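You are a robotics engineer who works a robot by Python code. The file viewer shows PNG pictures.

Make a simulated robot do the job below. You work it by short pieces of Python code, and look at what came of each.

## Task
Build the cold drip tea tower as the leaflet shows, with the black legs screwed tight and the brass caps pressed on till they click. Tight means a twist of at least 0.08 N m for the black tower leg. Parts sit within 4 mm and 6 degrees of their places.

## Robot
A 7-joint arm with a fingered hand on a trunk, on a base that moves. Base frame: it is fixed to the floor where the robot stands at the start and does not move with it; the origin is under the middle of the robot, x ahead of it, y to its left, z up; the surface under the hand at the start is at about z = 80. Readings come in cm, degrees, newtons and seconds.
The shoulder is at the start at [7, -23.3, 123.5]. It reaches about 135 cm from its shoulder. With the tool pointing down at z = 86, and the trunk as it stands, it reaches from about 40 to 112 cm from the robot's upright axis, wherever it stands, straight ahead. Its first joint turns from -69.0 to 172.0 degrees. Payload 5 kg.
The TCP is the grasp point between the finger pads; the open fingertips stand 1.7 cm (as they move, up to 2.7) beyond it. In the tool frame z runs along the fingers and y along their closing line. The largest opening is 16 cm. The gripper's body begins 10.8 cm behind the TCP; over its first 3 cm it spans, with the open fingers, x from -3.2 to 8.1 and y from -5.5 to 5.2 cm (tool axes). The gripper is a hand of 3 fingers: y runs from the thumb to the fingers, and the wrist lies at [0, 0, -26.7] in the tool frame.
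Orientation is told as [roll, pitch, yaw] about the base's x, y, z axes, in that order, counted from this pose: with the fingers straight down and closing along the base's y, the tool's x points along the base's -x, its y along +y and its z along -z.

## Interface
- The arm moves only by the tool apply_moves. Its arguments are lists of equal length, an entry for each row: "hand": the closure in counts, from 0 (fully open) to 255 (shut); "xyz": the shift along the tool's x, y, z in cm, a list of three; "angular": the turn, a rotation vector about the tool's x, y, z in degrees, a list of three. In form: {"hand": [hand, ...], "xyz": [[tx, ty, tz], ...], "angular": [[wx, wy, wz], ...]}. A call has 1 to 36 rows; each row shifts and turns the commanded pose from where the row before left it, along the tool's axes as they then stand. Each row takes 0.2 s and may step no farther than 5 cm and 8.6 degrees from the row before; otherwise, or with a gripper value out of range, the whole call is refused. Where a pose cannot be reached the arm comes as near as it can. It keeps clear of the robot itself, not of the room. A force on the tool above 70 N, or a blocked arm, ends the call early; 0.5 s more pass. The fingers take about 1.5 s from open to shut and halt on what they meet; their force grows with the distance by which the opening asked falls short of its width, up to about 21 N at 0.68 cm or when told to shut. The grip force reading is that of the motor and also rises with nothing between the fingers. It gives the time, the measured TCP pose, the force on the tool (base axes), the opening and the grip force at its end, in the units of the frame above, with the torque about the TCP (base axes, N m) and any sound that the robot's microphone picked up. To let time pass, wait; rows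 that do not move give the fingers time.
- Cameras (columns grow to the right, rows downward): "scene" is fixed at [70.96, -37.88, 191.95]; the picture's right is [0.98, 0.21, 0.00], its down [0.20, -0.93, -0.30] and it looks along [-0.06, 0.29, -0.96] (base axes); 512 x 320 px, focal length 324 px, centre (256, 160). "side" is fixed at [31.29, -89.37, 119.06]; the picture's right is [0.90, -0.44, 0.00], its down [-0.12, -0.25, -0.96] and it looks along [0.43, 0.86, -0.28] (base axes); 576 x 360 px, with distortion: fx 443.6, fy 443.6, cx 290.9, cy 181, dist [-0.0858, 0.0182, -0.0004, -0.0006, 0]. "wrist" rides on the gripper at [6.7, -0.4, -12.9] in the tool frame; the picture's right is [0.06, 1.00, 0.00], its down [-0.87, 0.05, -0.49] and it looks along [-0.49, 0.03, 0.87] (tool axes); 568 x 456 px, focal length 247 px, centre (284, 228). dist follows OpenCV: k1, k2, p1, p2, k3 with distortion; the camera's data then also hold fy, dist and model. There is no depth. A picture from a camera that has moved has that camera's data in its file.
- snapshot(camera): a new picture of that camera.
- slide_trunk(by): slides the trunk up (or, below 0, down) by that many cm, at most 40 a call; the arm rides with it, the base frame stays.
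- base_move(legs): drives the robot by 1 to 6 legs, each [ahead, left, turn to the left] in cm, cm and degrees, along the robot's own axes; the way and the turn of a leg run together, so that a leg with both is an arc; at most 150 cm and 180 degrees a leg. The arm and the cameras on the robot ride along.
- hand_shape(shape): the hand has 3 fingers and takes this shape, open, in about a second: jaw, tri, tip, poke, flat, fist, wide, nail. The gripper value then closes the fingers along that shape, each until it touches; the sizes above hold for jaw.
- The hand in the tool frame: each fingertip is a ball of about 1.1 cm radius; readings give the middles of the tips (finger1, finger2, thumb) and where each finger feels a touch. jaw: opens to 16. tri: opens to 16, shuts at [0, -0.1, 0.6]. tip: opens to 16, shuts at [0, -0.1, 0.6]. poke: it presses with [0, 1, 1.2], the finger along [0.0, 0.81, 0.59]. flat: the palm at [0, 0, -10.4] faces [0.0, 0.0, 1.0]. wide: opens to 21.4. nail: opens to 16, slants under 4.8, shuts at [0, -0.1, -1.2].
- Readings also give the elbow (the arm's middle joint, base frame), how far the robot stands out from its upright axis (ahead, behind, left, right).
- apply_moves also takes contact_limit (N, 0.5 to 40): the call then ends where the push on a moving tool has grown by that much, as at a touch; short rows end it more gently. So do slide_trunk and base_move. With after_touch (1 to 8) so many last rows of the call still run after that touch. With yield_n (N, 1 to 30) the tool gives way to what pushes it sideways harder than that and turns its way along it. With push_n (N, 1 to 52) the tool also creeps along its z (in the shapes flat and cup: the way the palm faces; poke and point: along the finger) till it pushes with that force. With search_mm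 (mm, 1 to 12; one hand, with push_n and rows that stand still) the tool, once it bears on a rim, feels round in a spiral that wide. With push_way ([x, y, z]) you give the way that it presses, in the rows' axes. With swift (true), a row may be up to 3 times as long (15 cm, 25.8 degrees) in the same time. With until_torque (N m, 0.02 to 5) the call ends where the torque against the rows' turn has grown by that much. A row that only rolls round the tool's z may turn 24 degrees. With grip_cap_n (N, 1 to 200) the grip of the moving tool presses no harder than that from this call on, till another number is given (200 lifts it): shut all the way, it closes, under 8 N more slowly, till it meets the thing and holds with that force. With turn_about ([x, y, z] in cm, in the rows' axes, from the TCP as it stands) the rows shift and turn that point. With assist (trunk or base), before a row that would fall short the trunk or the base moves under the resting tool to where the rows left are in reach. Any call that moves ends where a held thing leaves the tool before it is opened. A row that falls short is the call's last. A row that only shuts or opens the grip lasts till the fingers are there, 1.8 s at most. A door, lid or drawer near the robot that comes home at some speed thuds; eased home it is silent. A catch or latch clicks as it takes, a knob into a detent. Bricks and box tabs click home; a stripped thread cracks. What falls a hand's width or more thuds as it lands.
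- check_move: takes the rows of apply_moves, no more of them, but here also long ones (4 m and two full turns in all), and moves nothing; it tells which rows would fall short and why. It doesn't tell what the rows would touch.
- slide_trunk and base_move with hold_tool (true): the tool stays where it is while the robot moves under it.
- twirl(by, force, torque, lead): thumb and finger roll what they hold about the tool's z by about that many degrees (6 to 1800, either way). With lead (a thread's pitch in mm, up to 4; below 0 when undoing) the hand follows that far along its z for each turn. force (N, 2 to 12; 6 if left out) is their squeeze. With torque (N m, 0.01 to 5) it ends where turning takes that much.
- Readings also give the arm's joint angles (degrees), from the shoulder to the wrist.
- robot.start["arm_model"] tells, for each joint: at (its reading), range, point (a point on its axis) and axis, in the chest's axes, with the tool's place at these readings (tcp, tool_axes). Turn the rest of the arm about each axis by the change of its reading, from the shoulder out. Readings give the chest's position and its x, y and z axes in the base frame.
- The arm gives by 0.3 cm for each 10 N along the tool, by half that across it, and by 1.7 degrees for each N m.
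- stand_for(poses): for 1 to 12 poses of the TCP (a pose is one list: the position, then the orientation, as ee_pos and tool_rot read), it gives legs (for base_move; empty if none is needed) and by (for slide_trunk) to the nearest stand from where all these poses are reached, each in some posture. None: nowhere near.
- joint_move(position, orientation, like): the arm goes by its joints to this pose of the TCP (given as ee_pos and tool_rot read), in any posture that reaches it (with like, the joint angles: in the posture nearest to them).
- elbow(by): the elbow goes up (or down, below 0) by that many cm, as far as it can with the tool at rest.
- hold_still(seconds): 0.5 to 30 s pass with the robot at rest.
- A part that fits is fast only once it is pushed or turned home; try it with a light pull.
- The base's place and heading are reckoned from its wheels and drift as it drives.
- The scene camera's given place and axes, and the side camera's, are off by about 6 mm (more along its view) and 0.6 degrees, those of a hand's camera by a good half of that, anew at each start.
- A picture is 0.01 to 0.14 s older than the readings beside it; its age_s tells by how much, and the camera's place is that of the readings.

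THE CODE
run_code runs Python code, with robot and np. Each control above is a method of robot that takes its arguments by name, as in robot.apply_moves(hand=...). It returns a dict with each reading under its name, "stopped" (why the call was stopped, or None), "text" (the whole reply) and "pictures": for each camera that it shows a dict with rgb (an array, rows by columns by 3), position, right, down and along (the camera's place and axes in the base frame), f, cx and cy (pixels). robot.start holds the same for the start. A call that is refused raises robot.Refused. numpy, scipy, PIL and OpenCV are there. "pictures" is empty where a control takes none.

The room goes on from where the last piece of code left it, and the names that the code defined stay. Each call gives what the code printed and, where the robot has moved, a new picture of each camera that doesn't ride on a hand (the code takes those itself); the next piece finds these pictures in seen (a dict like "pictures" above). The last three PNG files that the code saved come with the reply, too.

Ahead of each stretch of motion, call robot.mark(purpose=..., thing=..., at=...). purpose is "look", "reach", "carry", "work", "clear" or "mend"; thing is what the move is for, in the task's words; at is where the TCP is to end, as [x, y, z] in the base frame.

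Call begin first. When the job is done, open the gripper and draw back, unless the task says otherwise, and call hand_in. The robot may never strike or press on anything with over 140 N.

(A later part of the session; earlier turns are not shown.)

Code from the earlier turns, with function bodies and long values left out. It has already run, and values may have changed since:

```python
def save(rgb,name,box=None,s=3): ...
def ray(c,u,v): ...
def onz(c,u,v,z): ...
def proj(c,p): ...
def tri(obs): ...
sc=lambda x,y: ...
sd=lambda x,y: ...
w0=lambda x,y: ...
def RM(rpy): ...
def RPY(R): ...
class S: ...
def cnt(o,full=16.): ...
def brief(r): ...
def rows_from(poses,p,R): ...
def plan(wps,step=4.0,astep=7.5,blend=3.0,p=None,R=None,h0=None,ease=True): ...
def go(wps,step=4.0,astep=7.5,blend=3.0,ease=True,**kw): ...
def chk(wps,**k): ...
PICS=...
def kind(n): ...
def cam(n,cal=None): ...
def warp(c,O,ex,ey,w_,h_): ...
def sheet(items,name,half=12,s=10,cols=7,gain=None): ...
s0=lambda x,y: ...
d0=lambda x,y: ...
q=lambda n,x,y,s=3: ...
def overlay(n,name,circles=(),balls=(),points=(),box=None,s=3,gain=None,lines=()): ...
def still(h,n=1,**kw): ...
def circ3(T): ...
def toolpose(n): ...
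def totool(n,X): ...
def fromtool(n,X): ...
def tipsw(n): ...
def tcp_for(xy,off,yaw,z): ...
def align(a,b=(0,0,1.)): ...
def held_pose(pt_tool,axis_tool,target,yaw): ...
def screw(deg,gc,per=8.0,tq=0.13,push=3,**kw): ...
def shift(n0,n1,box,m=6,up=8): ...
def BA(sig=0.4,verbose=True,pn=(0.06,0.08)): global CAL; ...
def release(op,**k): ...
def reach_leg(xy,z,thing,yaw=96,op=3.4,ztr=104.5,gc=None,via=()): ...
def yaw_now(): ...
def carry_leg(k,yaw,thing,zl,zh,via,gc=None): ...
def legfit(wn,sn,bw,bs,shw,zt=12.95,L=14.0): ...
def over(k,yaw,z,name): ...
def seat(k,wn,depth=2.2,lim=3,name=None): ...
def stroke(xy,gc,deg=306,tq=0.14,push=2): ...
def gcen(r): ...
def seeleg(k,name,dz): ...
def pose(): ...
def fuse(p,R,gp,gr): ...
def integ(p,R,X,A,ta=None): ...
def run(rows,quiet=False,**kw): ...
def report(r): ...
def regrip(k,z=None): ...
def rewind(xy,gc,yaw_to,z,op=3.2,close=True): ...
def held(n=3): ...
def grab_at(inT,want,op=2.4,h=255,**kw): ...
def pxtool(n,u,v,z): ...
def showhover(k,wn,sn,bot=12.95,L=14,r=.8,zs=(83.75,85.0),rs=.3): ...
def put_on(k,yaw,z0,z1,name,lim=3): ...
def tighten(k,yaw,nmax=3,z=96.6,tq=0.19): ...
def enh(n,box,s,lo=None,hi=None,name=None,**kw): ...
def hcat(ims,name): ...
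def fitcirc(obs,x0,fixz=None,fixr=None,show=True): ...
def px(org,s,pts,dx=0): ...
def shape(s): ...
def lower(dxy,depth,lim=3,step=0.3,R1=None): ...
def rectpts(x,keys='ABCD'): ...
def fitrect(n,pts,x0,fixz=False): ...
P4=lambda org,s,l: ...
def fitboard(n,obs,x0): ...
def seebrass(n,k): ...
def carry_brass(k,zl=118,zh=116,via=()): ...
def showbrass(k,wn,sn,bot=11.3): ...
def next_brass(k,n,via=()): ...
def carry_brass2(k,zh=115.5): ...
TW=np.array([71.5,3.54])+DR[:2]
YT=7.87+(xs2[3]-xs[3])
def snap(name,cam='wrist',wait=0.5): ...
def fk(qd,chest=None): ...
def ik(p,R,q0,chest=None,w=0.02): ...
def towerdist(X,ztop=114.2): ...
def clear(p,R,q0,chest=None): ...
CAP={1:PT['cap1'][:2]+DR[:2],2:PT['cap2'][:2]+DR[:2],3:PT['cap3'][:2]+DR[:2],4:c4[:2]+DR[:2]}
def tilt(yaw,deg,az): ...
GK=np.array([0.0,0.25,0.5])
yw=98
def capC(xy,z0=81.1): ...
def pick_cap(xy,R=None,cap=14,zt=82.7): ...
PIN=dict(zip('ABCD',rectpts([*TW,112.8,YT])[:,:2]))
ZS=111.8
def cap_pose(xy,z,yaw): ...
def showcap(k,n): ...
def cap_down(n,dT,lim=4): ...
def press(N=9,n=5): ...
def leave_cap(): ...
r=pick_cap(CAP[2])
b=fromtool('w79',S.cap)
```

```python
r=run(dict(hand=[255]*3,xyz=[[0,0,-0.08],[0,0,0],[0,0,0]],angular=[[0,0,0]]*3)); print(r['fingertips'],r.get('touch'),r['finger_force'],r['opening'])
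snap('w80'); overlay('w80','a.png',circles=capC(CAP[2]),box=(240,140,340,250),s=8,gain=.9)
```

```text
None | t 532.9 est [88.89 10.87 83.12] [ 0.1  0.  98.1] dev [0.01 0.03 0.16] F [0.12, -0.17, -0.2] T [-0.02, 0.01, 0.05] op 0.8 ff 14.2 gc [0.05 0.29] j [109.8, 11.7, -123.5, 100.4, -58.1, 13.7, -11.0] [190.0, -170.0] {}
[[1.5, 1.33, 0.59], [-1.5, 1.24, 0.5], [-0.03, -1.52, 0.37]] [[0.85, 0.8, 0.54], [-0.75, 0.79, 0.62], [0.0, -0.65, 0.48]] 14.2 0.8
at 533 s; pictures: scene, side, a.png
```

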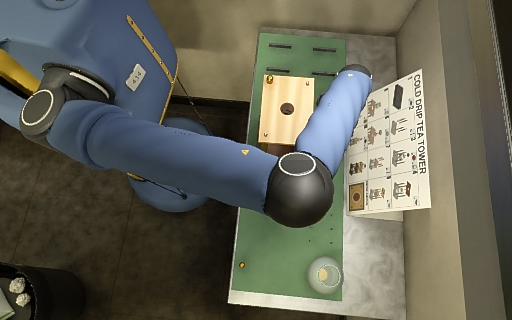

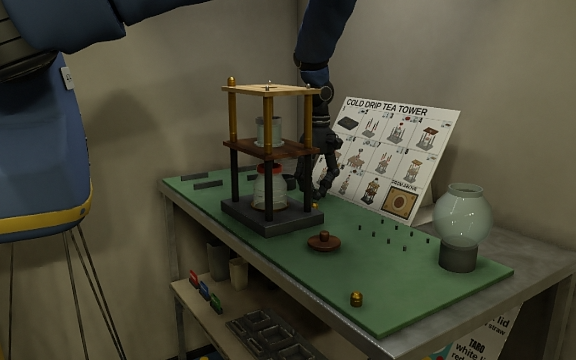

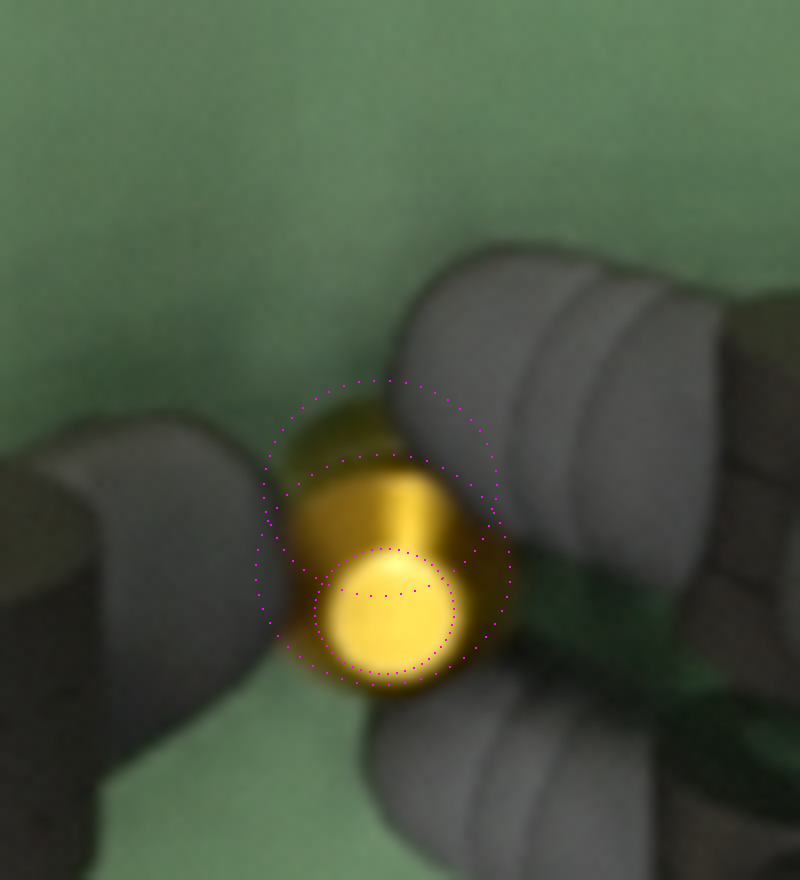

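```python
pB,RB=cap_pose(PIN['B'],116.0,yw); p,R=pose()
robot.mark(purpose='carry',thing='brass cap',at=(pB-[0,0,4]).round(1).tolist())
r=go([(p+[0,0,2],R,255),(np.r_[p[:2],118.5],R,255),(pB+[3,0,1],RB,255),(pB,RB,255)],step=4.0,blend=3.5)
print(r.get('touch'))
showcap('B','w81')
```

```text
None | t 536.2 est [ 76.22  12.14 117.86] [-0.1  0.  98. ] dev [-0.04 -0.19 -0.03] F [0.4, -0.5, -0.2] T [-0.02, 0.02, 0.05] op 0.79 ff 14.2 gc [0.   0.29] j [137.0, 16.5, -110.0, 112.6, -67.1, 38.9, -1.9] [170.0, -180.0] {}
[[0.78, 0.74, 0.65], [-0.72, 0.83, 0.59], [0.1, -0.61, 0.46]]
cap bottom [ 75.77  12.17 115.97]
at 536 s; pictures: scene, side, a.png
```

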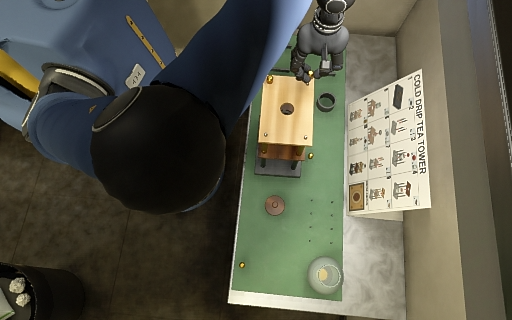

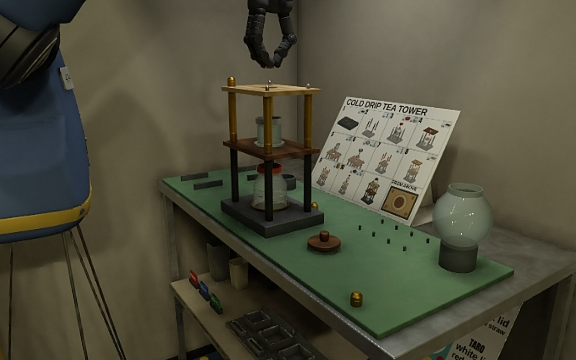

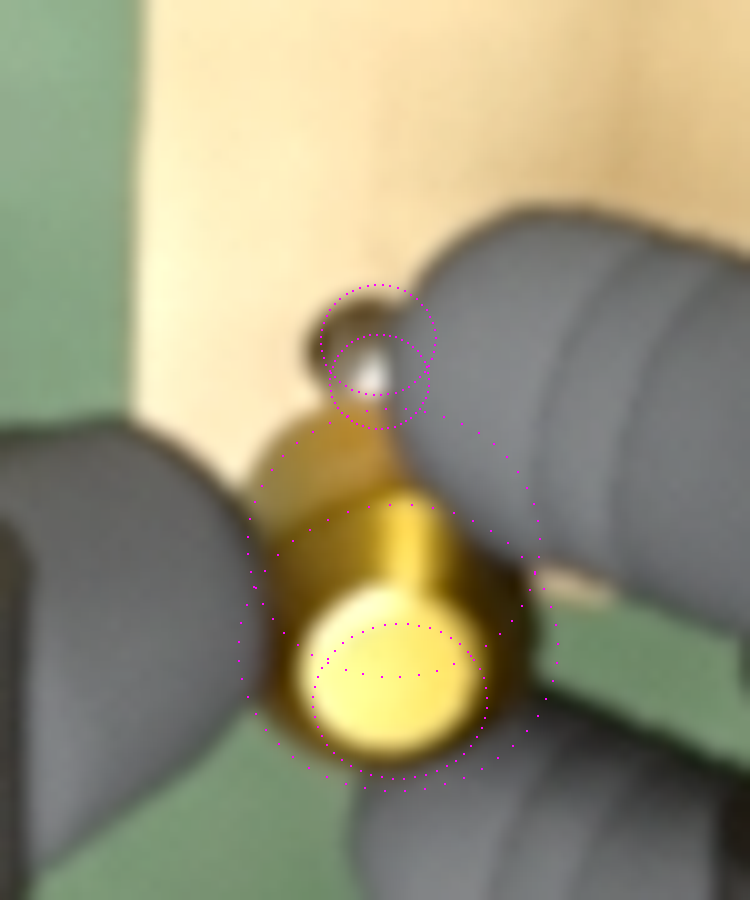

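```python
n='w81'; c=cam(n)
top=pxtool(n,250+39.0,150+66.8,-0.2) if True else None
print('top',top)
hole=onz(c,250+36.6,150+35.0,ZS); print('hole',hole,totool(n,hole))
for cp in [(-0.02,0.36,2.0),(0.0,0.35,2.0),(-0.05,0.37,2.0)]:
    b=fromtool(n,np.array(cp)); print(b)
b=fromtool(n,np.array([-0.04,0.37,2.0]))
overlay(n,'a.png',circles=capC(b[:2],b[2])+[(np.r_[hole[:2],112.75],.38),(np.r_[hole[:2],ZS],.46)],box=(250,150,325,240),s=10,gain=.8)
```

```text
top [-59.17   6.75 117.98]
hole [ 75.88  12.33 111.8 ] [-0.24  0.29  6.04]
[ 75.84  12.1  115.84]
[ 75.85  12.08 115.84]
[ 75.82  12.13 115.84]
at 536 s; pictures: a.png
```

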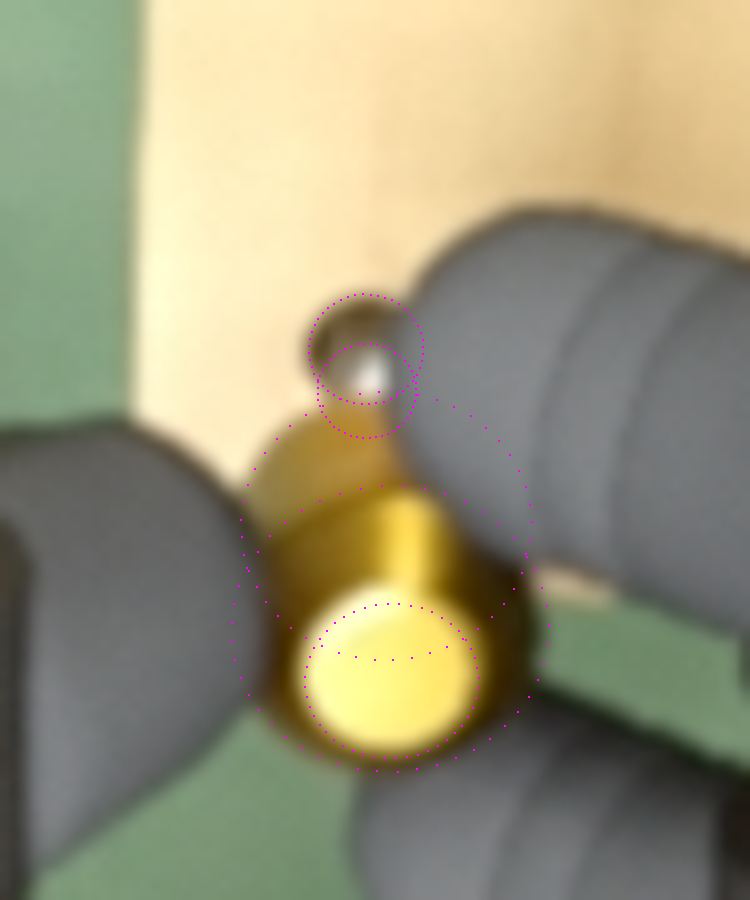

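```python
S.cap=np.array([-0.06,0.37,2.0])
r=cap_down('w81',[-0.17,-0.07])
```

```text
dev [ 0.06 -0.07  0.11]
stopped in row 9: the force on the tool changed by as much as was asked; the commanded pose now lies on the row's line, as far along as the tool got | t 539.7 est [ 76.26  12.3  113.86] [-0.1  0.  98. ] dev [ 0.07 -0.03  0.33] F [-1.1, 0.4, 1.2] T [0.06, 0.04, 0.0] op 0.8 ff 14.4 gc [0.05 0.38] j [133.8, 16.4, -110.3, 114.1, -66.1, 35.3, -0.2] [170.0, -180.0] {'heard': 'snap'}
cap bottom [ 75.89  12.31 111.86]
['heard: snap', "stopped in row 9: the force on the tool changed by as much as was asked; the commanded pose now lies on the row's line, as far along as the tool got"]
at 540 s; pictures: scene, side
```

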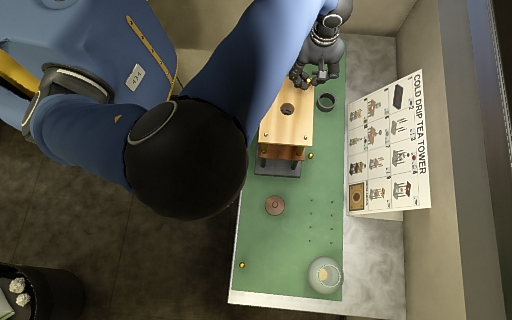

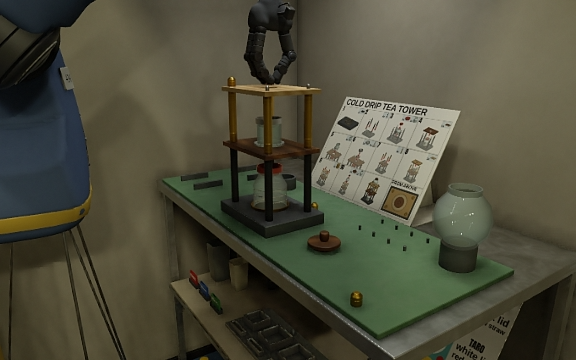

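```python
r=press(); z1=r['ee_pos'][2]
p,R=pose()
print(r['mean force'])
# unload, then light pull
r=run(dict(hand=[255]*6,xyz=[[0,0,-0.22],[0,0,-0.08],[0,0,-0.06],[0,0,0],[0,0,0],[0,0,0]],angular=[[0,0,0]]*6)); print(r['mean force'],r['ee_pos'],r.get('touch'))
```

```text
None | t 541.0 est [ 76.28  12.31 113.81] [-0. -0. 98.] dev [ 0.08  0.02 -0.05] F [-0.75, 0.12, 6.7] T [-0.01, 0.04, 0.02] op 0.82 ff 14.0 gc [0.07 0.4 ] j [133.7, 16.3, -110.3, 114.0, -66.1, 35.2, -0.3] [170.0, -180.0] {}
[[1.46, 1.2, 0.65], [-1.45, 1.18, 0.59], [-0.03, -1.52, 0.37]] [[0.98, 0.81, 0.59], [-0.86, 0.75, 0.84], [0.05, -0.6, 0.47]]
[-0.75, 0.12, 6.7]
None | t 542.3 est [ 76.32  12.29 114.06] [-0. -0. 98.] dev [ 0.13 -0.07 -0.37] F [0.04, -0.26, 1.06] T [0.01, -0.02, 0.03] op 0.81 ff 14.2 gc [0.01 0.34] j [133.7, 16.3, -110.2, 114.1, -66.2, 35.2, -0.2] [170.0, -180.0] {}
[0.04, -0.26, 1.06] [76.41, 12.24, 113.8] [[0.83, 0.79, 0.64], [-0.84, 0.75, 0.59], [-0.03, -0.6, 0.56]]
at 542 s; pictures: scene, side
```

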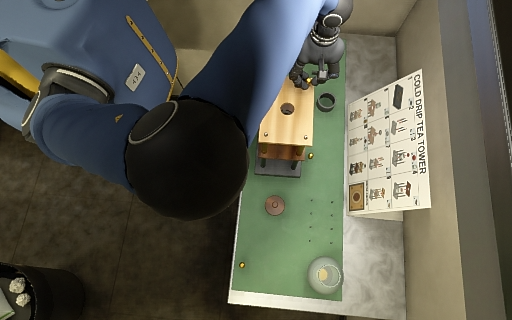

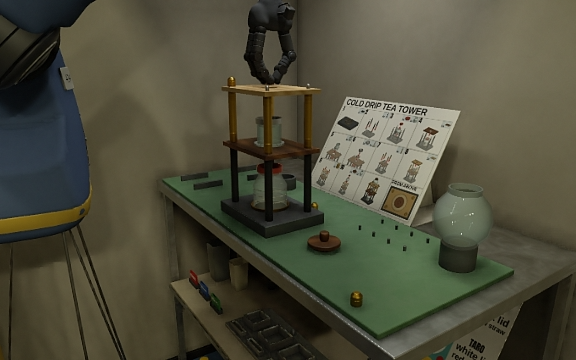

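```python
r=run(dict(hand=[255]*5,xyz=[[0,0,-0.08],[0,0,-0.08],[0,0,0],[0,0,0],[0,0,0]],angular=[[0,0,0]]*5)); print(r['mean force'],r['ee_pos'],r.get('touch'))
snap('w82'); enh('w82',(250,150,325,240),8,name='a.png')
```

```text
None | t 543.4 est [ 76.35  12.26 114.11] [-0. -0. 98.] dev [ 0.08 -0.1  -0.38] F [-0.18, 0.11, -2.23] T [-0.01, 0.01, 0.01] op 0.81 ff 14.1 gc [-0.01  0.36] j [133.8, 16.4, -110.1, 114.1, -66.2, 35.2, -0.2] [170.0, -180.0] {}
[-0.18, 0.11, -2.23] [76.4, 12.19, 113.84] [[0.78, 0.79, 0.6], [-0.78, 0.81, 0.61], [0.02, -0.53, 0.5]]
at 543 s; pictures: scene, side, a.png
```

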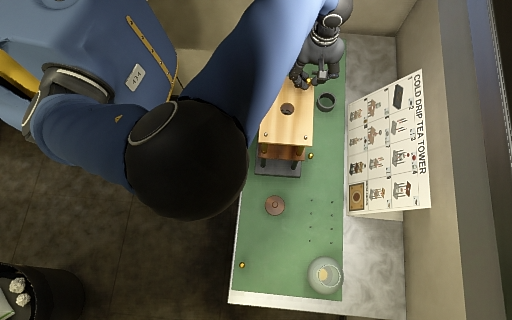

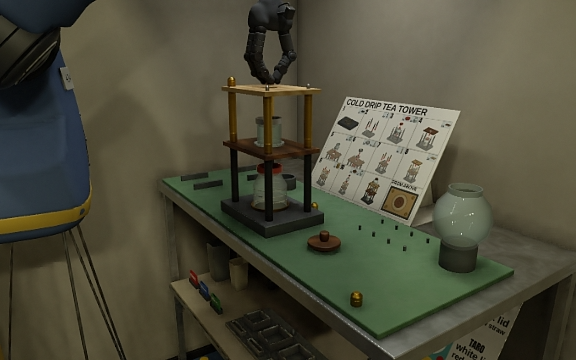

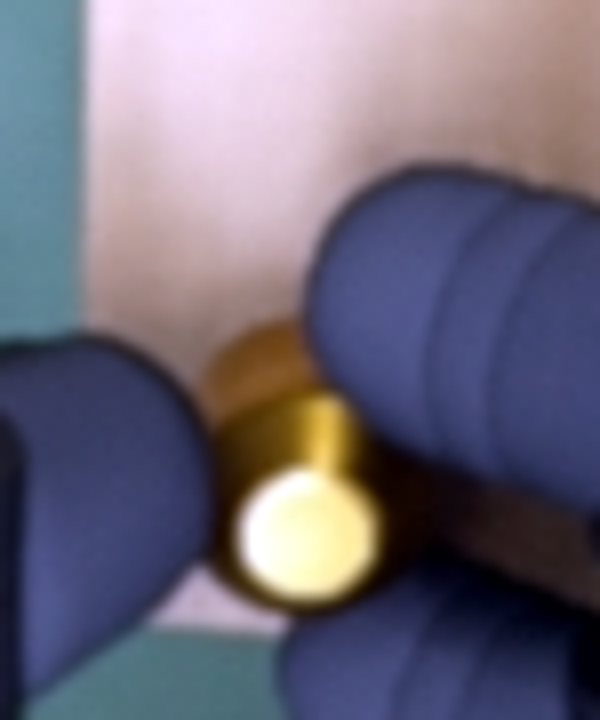

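```python
R3=tilt(188,10,8); print(R3, RPY(R3))
```

```text
[[ 0.98  0.14 -0.17]
 [ 0.14 -0.99 -0.02]
 [-0.17 -0.   -0.98]] [   0.  -10. -172.]
at 543 s; pictures: none, as the robot has not moved
```

```python
R3=tilt(188,10,8); ax3=-R3[:,2]
pg=np.r_[CAP[3],82.35]-R3@np.r_[GK[:2],0.55]; print('grasp',pg)
q=np.array(S.last['joint angles'],float); p,R=pose()
wps=[(p+[0,0,4],R),(pg+ax3*35+[-2,4,0],tilt(150,5,8)),(pg+ax3*30,R3),(pg+ax3*20,R3),(pg+ax3*10,R3),(pg+ax3*3.5,R3),(pg,R3)]
for a,b in wps:
    q,d=clear(a,b,q); print(a.round(1),d)
X,A=rows_from(wps,p,R); print(robot.check_move(hand=[200]*len(X),xyz=X,angular=A)['text'])
```

```text
grasp [83.41  2.82 82.89]
[ 76.3  12.3 118. ] {'err': np.float64(0.01), 'q': array([ 136.,   16., -110.,  112.,  -68.,   39.,   -3.]), 'elbow': array([ 61., -29., 162.]), 'j5': array([ 70.,  12., 152.]), 'fore': np.float64(37.8), 'link': np.float64(30.5), 'hand': np.float64(13.8)}
[ 87.4   7.7 117.4] {'err': np.float64(0.05), 'q': array([ 140.,   11., -129.,   98.,  -59.,   50.,  -68.]), 'elbow': array([ 60., -24., 164.]), 'j5': array([ 83.,   9., 151.]), 'fore': np.float64(36.7), 'link': np.float64(31.8), 'hand': np.float64(16.4)}
[ 88.6   3.5 112.4] {'err': np.float64(0.03), 'q': array([ 140.,    9., -140.,   97.,  -49.,   54., -106.]), 'elbow': array([ 60., -22., 164.]), 'j5': array([ 87.,   5., 145.]), 'fore': np.float64(32.2), 'link': np.float64(28.3), 'hand': np.float64(13.9)}
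[ 86.9   3.3 102.6] {'err': np.float64(0.01), 'q': array([ 134.,   10., -139.,  102.,  -46.,   44., -102.]), 'elbow': array([ 64., -24., 160.]), 'j5': array([ 86.,   5., 137.]), 'fore': np.float64(23.6), 'link': np.float64(19.3), 'hand': np.float64(9.6)}
[85.1  3.1 92.7] {'err': np.float64(0.01), 'q': array([ 127.,   10., -140.,  105.,  -43.,   35., -100.]), 'elbow': array([ 68., -24., 155.]), 'j5': array([ 86.,   4., 128.]), 'fore': np.float64(15.0), 'link': np.float64(11.8), 'hand': np.float64(7.9)}
[84.   2.9 86.3] {'err': np.float64(0.01), 'q': array([ 122.,   10., -141.,  106.,  -41.,   30.,  -99.]), 'elbow': array([ 71., -23., 151.]), 'j5': array([ 85.,   4., 121.]), 'fore': np.float64(9.7), 'link': np.float64(8.6), 'hand': np.float64(6.8)}
[83.4  2.8 82.9] {'err': np.float64(0.0), 'q': array([ 120.,   10., -142.,  106.,  -40.,   27.,  -98.]), 'elbow': array([ 72., -23., 149.]), 'j5': array([ 85.,   4., 118.]), 'fore': np.float64(7.4), 'link': np.float64(7.2), 'hand': np.float64(6.2)}
every row is in reach
fingertips at the last pose, as now bent (base frame): [[84.9, 1.9, 82.0], [82.0, 1.5, 82.5], [83.1, 4.4, 82.4]]
at 543 s; pictures: scene, side
```

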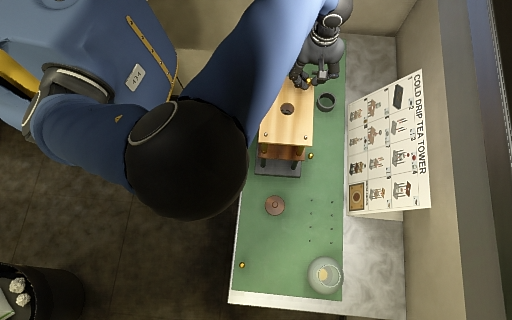

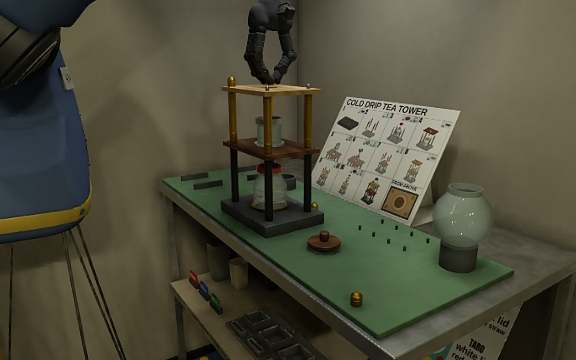

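```python
p,R=pose(); S.est=(np.r_[p[:2],113.85],R); p,R=pose()
robot.mark(purpose='clear',thing='brass cap',at=[p[0],p[1],118])
release(3.4)
robot.mark(purpose='reach',thing='brass cap',at=pg.round(1).tolist())
h=cnt(3.4)
r=go([(p+[0,0,4.5],R,h),(pg+ax3*36+[-2,4,0],tilt(150,5,8),h),(pg+ax3*30,R3,h),(pg+ax3*12,R3,h)],step=4.0,blend=3)
snap('w83'); snap('side83','side'); snap('scene83','scene')
overlay('w83','a.png',circles=capC(CAP[3]),box=(180,60,400,300),s=4,gain=.9)
```

```text
None | t 548.9 est [85.5   3.14 94.74] [  -0.  -10. -172.] dev [0.09 0.11 0.1 ] F [1.0, 0.5, 0.7] T [0.01, -0.01, -0.01] op 3.54 ff 0.1 gc None j [121.3, 16.9, -126.5, 104.1, -60.3, 32.3, -105.3] [280.0, -70.0] {}
at 549 s; pictures: scene, side, a.png
```

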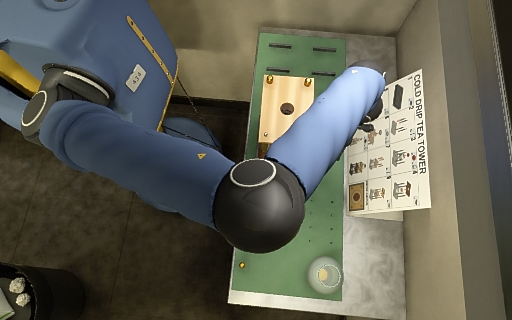

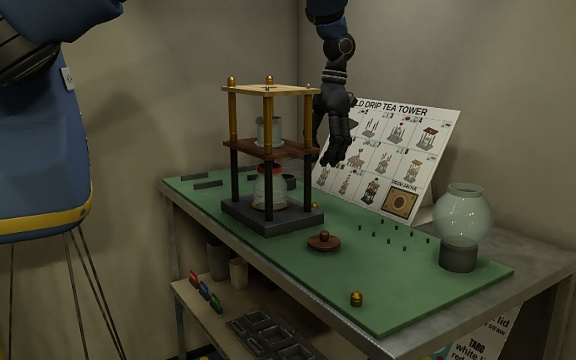

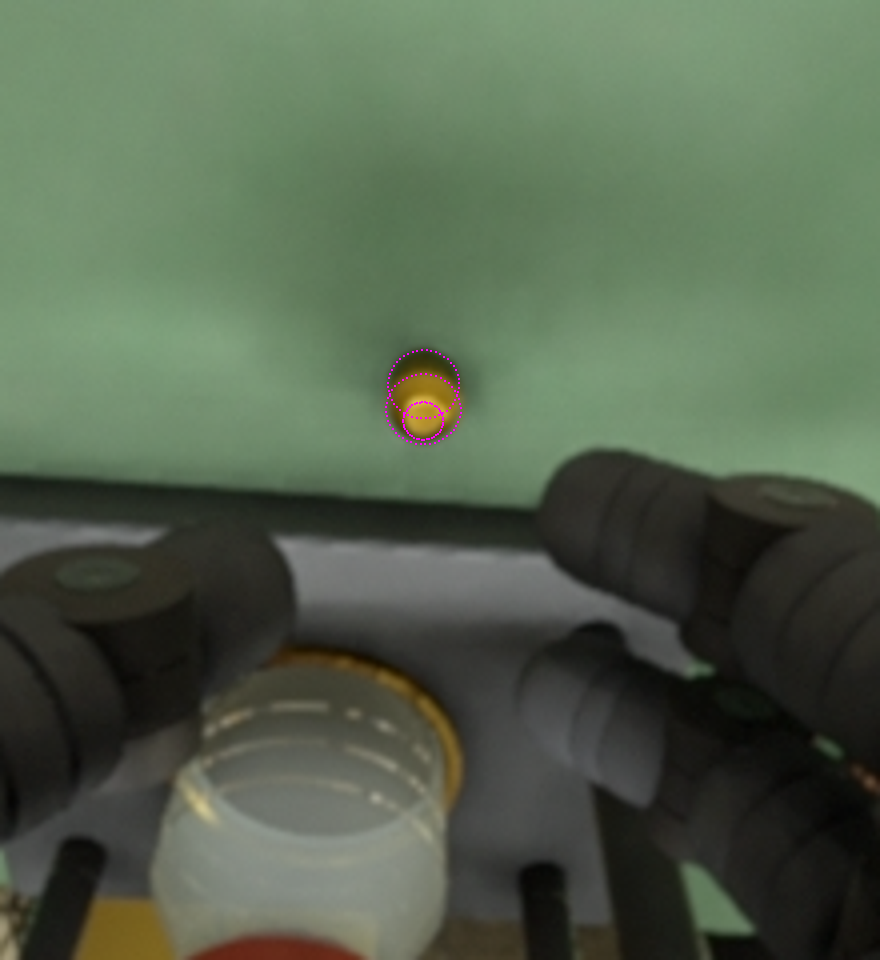

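```python
c=cam('w83'); e=onz(c,180+420/4,60+502/4,81.1); u=np.array([np.cos(np.radians(YT)),np.sin(np.radians(YT))])
print(e,(CAP[3]-e[:2])@u,(CAP[3]-TW)@u)
print(onz(c,180+424/4,60+417/4,83.3),CAP[3])
a=enh('side83',(270,0,390,220),4); b=enh('scene83',(250,50,400,180),6); hcat([a,b],'a.png')
q=np.array(S.last['joint angles'],float)
for s in [8,3.5,0]:
    q,d=clear(pg+ax3*s,R3,q); print(s,d)
```

```text
[79.87  1.94 81.1 ] 3.5350085982121207 11.331625551332131
[83.47  2.57 83.3 ] [83.35  2.56]
8 {'err': np.float64(0.0), 'q': array([ 118.,   17., -128.,  104.,  -59.,   29., -105.]), 'elbow': array([ 71., -29., 147.]), 'j5': array([ 86.,   4., 126.]), 'fore': np.float64(13.9), 'link': np.float64(10.8), 'hand': np.float64(7.6)}
3.5 {'err': np.float64(0.0), 'q': array([ 115.,   16., -129.,  105.,  -57.,   26., -104.]), 'elbow': array([ 73., -29., 144.]), 'j5': array([ 86.,   4., 122.]), 'fore': np.float64(10.4), 'link': np.float64(8.9), 'hand': np.float64(6.8)}
0 {'err': np.float64(0.0), 'q': array([ 113.,   16., -129.,  105.,  -56.,   23., -104.]), 'elbow': array([ 74., -29., 142.]), 'j5': array([ 86.,   4., 118.]), 'fore': np.float64(8.1), 'link': np.float64(7.8), 'hand': np.float64(6.2)}
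at 549 s; pictures: a.png
```

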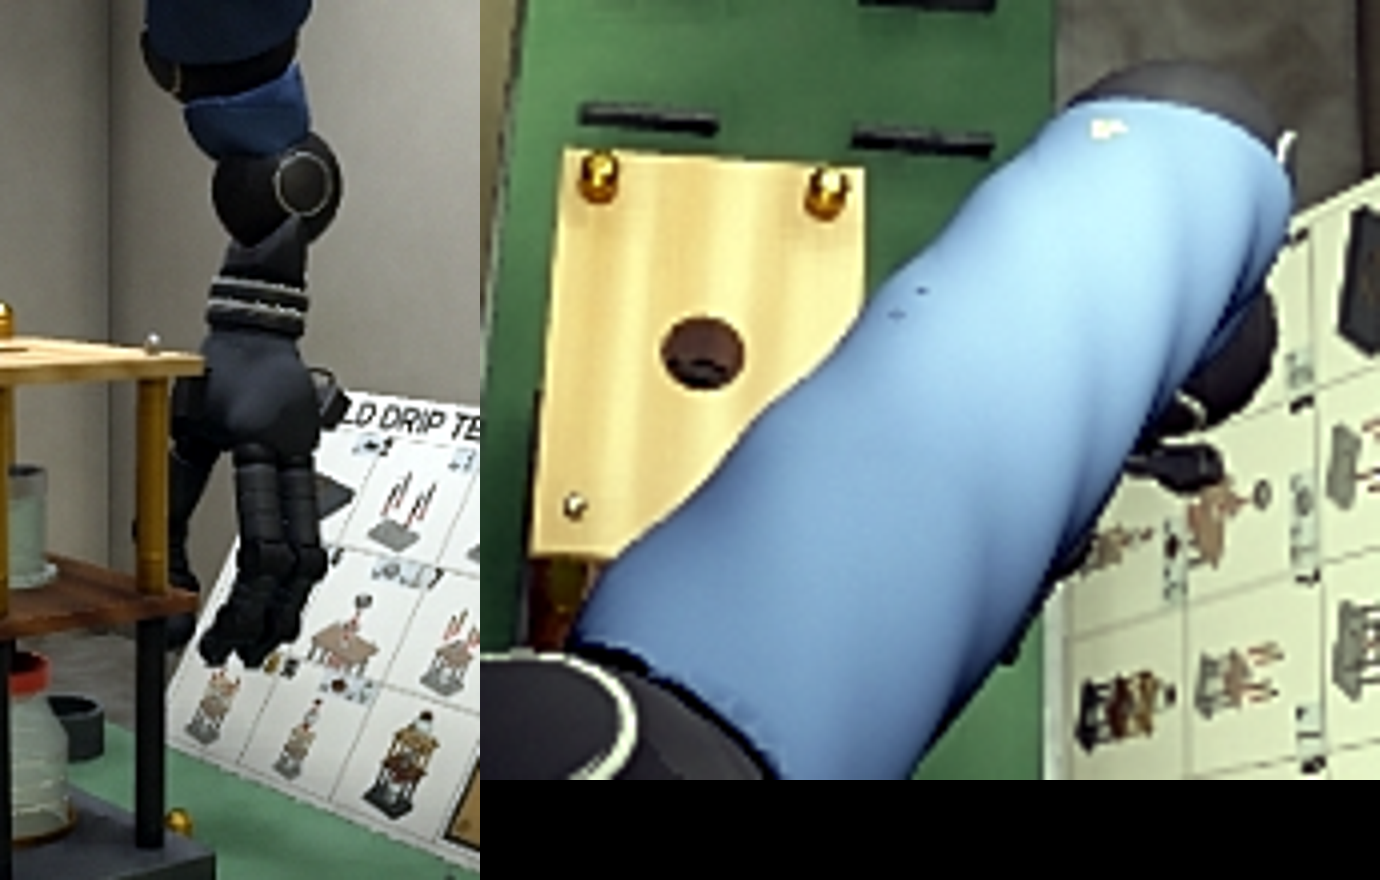

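```python
CAP[3]=np.array([83.42,2.57]); pg=np.r_[CAP[3],82.35]-R3@np.r_[GK[:2],0.55]
r=go([(pg+ax3*3.0,R3,cnt(3.0))],step=1.0,contact_limit=3)
snap('w84'); snap('side84','side')
overlay('w84','a.png',circles=capC(CAP[3]),box=(235,130,345,260),s=7,gain=.9)
a=enh('side84',(270,0,390,220),4,name='b.png')
```

```text
None | t 553.1 est [84.    2.97 85.81] [  -0.1  -10.  -172. ] dev [ 0.02  0.22 -0.13] F [-0.2, -0.1, 0.1] T [0.0, -0.01, -0.01] op 3.12 ff 0.0 gc None j [115.1, 16.7, -128.4, 105.5, -56.9, 25.0, -103.4] [280.0, -70.0] {}
at 553 s; pictures: scene, side, a.png, b.png
```

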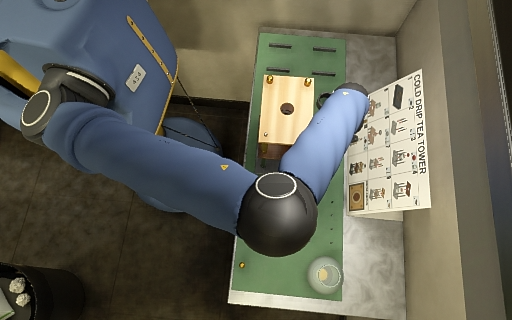

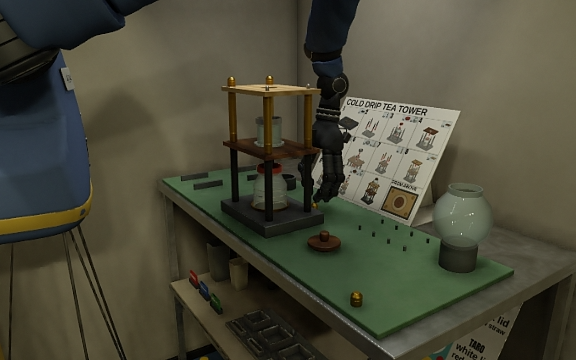

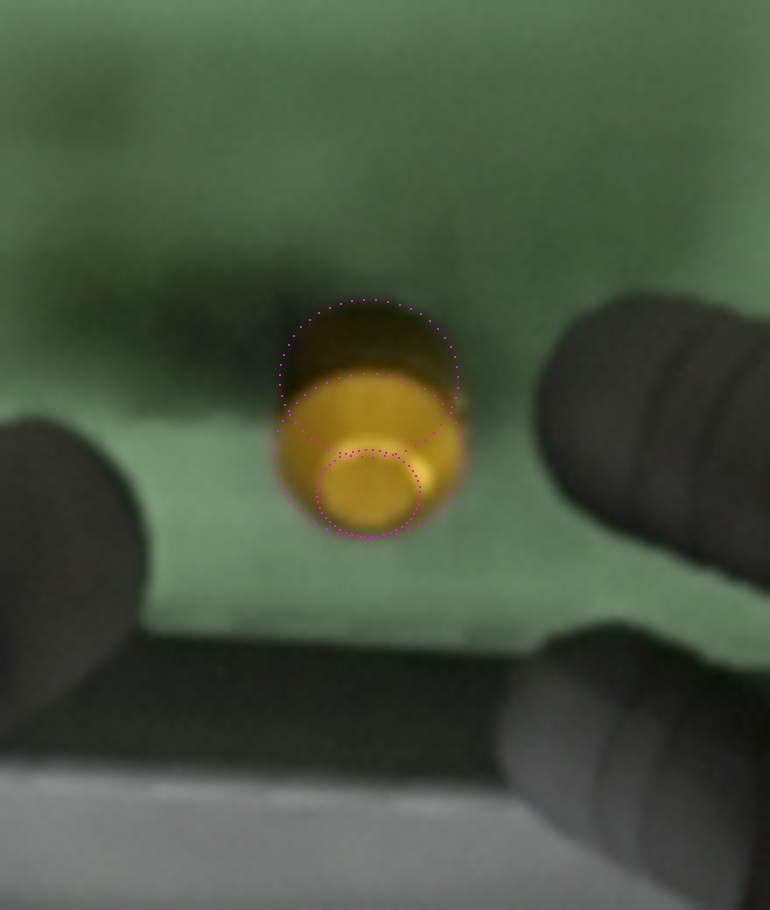

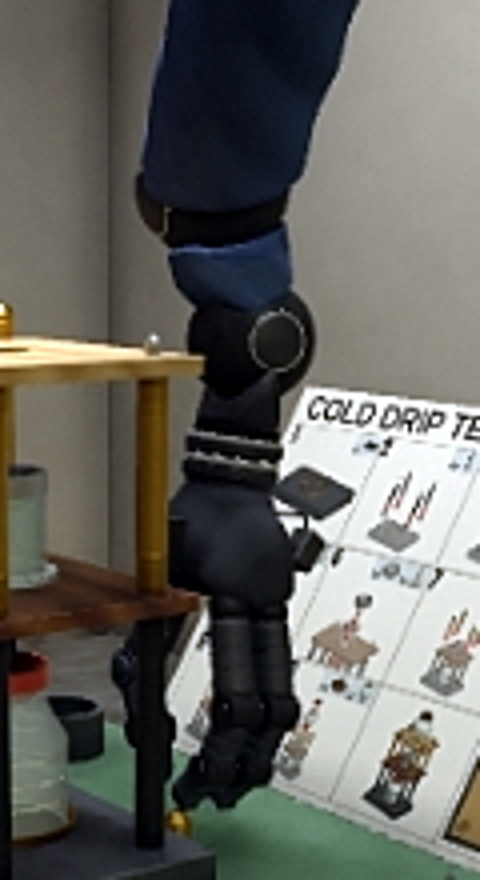

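```python
p,R_=pose(); R=R3; xy=CAP[3]+[0.02,0]
pt=lambda z:np.r_[xy,z-0.55]-R@np.r_[GK[:2],0.55]
h=cnt(2.3)
poses=[(pt(85.0)+[0.25,0.03,0],R),(pt(84.2)+[0.08,0.01,0],R)]+[(pt(z),R) for z in np.arange(83.7,82.89,-0.2)]
X,A=rows_from(poses,p,R_); X.append([0,0,-0.12]); A.append([0,0,0])
r=run(dict(hand=[cnt(2.8),cnt(2.5)]+[h]*(len(X)-2),xyz=X,angular=A),contact_limit=1.8,after_touch=1)
print(r['fingertips'],r.get('touch'))
snap('w85'); overlay('w85','a.png',circles=capC(CAP[3]),box=(240,140,340,250),s=8,gain=.9)
```

```text
None | t 555.5 est [83.51  2.84 83.52] [  -0.  -10. -172.] dev [-0.05  0.02  0.51] F [0.2, 0.9, -0.1] T [0.0, -0.01, -0.05] op 2.32 ff 0.2 gc None j [112.1, 17.3, -127.5, 105.4, -57.9, 22.3, -103.7] [280.0, -70.0] {'a touch in row 6; it went on from row 8': ''}
[[1.52, 2.22, 0.63], [-1.54, 2.26, 0.59], [0.05, -2.32, 0.47]] None
at 556 s; pictures: scene, side, a.png
```

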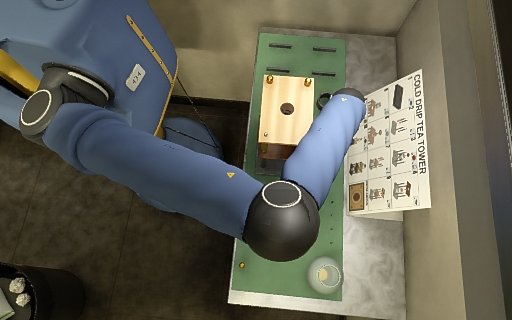

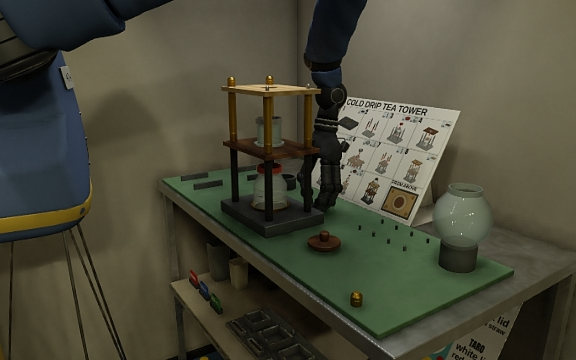

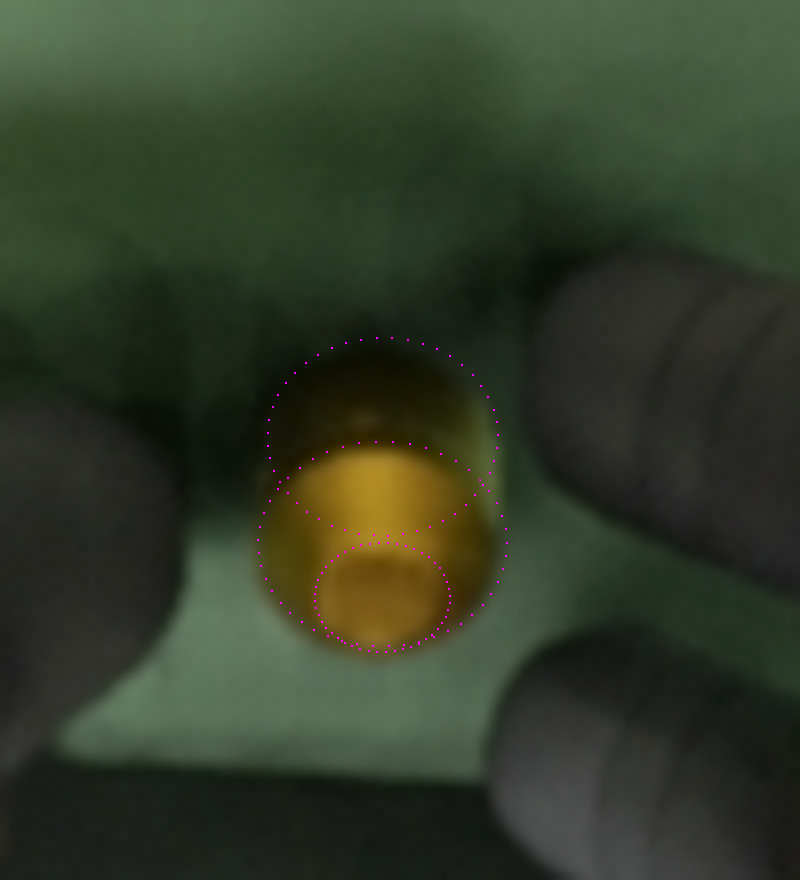

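```python
r=run(dict(hand=[h,255,255,255],xyz=[(R3.T@[0,0,-0.1]).tolist(),[0,0,0],[0,0,0],[0,0,0]],angular=[[0,0,0]]*4),grip_cap_n=12)
print(r['fingertips'],r.get('touch'))
snap('w86'); overlay('w86','a.png',circles=capC(CAP[3]),box=(240,140,340,250),s=8,gain=.9)
```

```text
None | t 557.0 est [83.45  2.87 83.45] [  -0.1  -10.1 -172. ] dev [ 0.01 -0.01  0.14] F [-0.29, 0.03, 0.42] T [-0.02, 0.0, 0.01] op 0.76 ff 8.1 gc [0.12 0.46] j [112.1, 17.3, -127.4, 105.4, -57.9, 22.4, -103.8] [280.0, -70.0] {}
[[1.46, 1.49, 0.68], [-1.53, 1.0, 0.65], [0.0, -1.51, 0.43]] [[0.95, 1.0, 0.66], [-0.83, 0.71, 0.92], [-0.05, -0.51, 0.63]]
at 557 s; pictures: scene, side, a.png
```

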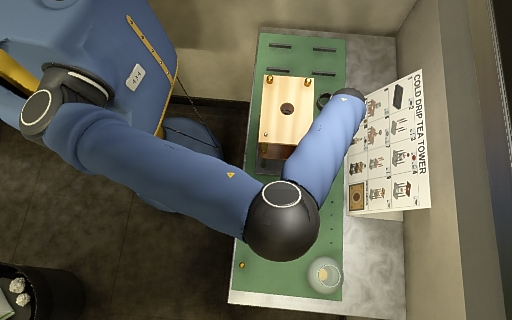

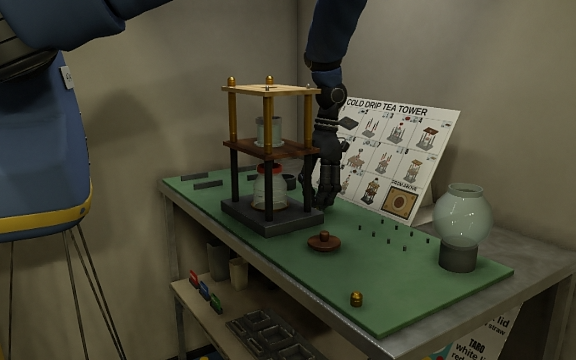

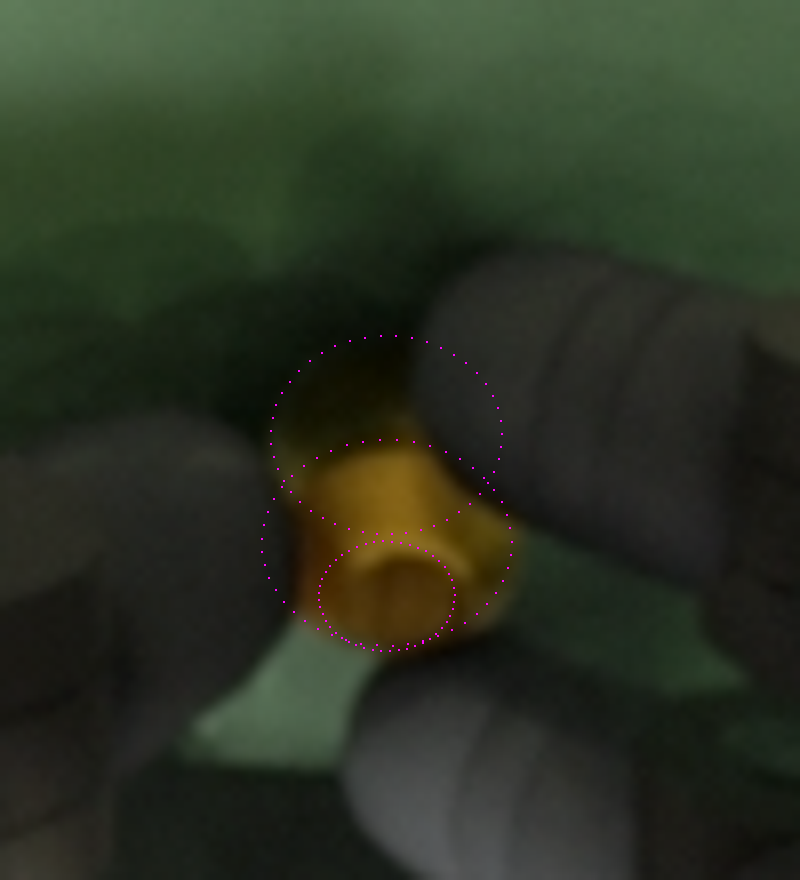

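```python
S.cap=totool('w86',np.r_[CAP[3],81.1]); S.cR=RM([0,0,188]).T@R3; print(S.cap)
pD,RD=cap_pose(PIN['D'],116.0,188); p,R=pose(); print(pD,RPY(RD))
robot.mark(purpose='carry',thing='brass cap',at=(pD-[0,0,4]).round(1).tolist())
r=go([(p+ax3*2.0,R3,255)],step=0.9,quiet=True); print(r['finger_force'],r.get('touch'),r['force'])
if r.get('touch') and r['finger_force']>5:
    r=go([(p+ax3*37,R3,255),(pD+[3,1.5,1.2],RD,255),(pD,RD,255)],step=4.0,blend=3.5)
    print(r.get('touch'),r['fingertips'])
    showcap('D','w87'); snap('side87','side')
```

```text
[0.39 0.32 2.34]
[ 78.    -3.29 118.37] [   0.  -10. -172.]
8.5 [[0.84, 1.04, 0.67], [-0.75, 0.75, 1.01], [-0.01, -0.45, 0.58]] [0.3, -0.4, 0.0]
None | t 561.4 est [ 77.96  -3.27 118.36] [   0.    -9.9 -172. ] dev [-0.14  0.07 -0.04] F [0.4, -0.3, -0.4] T [0.0, 0.04, 0.0] op 0.65 ff 8.6 gc [0.16 0.42] j [142.1, 24.4, -123.9, 111.3, -69.2, 49.0, -109.4] [280.0, -70.0] {}
[[0.8, 1.04, 0.81], [-0.71, 0.64, 0.77], [-0.07, -0.44, 0.56]] [[1.47, 1.37, 0.58], [-1.46, 0.96, 0.47], [-0.01, -1.3, 0.38]]
cap bottom [ 77.99  -3.55 115.99]
at 561 s; pictures: scene, side, a.png
```

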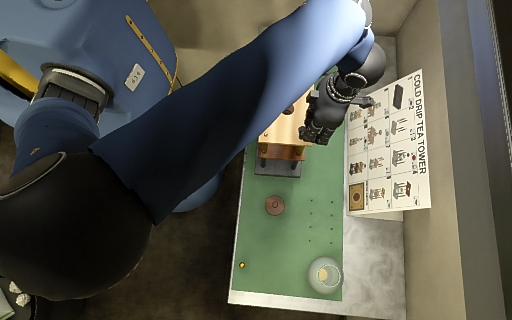

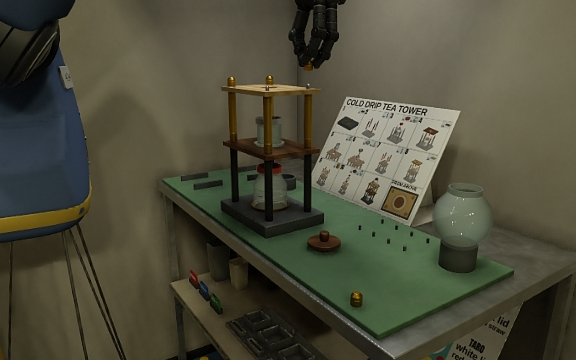

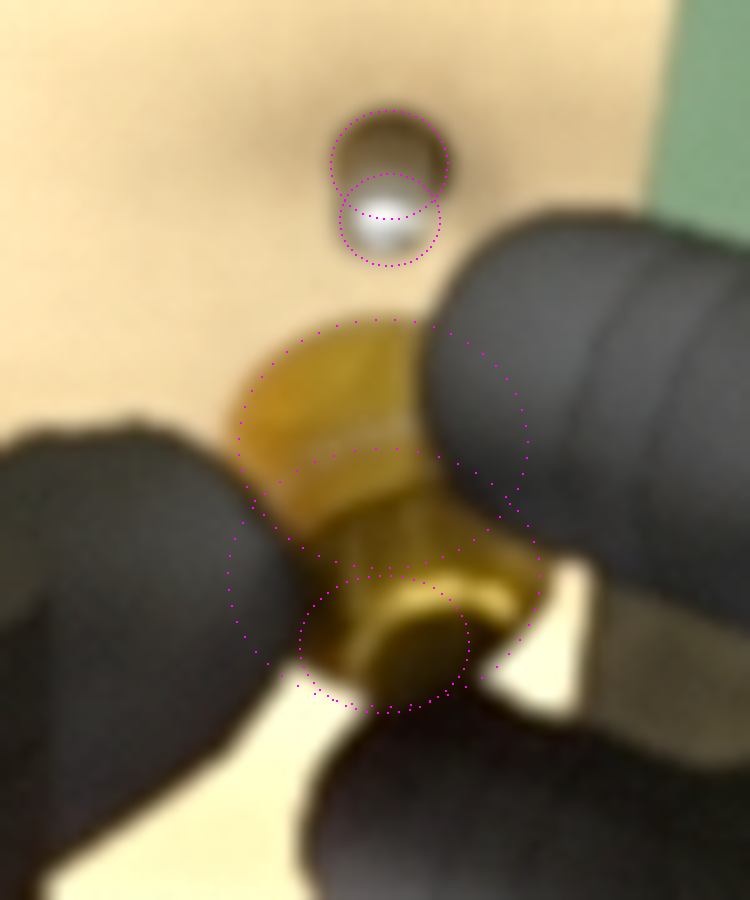

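```python
from PIL import Image
im=PICS['w87']['rgb'] if isinstance(PICS['w87'],dict) else None
a=Image.fromarray(im).crop((265,172,315,228)).resize((1000,1120),Image.BICUBIC)
a=Image.fromarray((255*(np.asarray(a)/255.)**0.6).astype(np.uint8)); a.save('a.png')
enh('side87',(290,45,335,100),16,name='b.png')
```

```text
at 561 s; pictures: a.png, b.png
```

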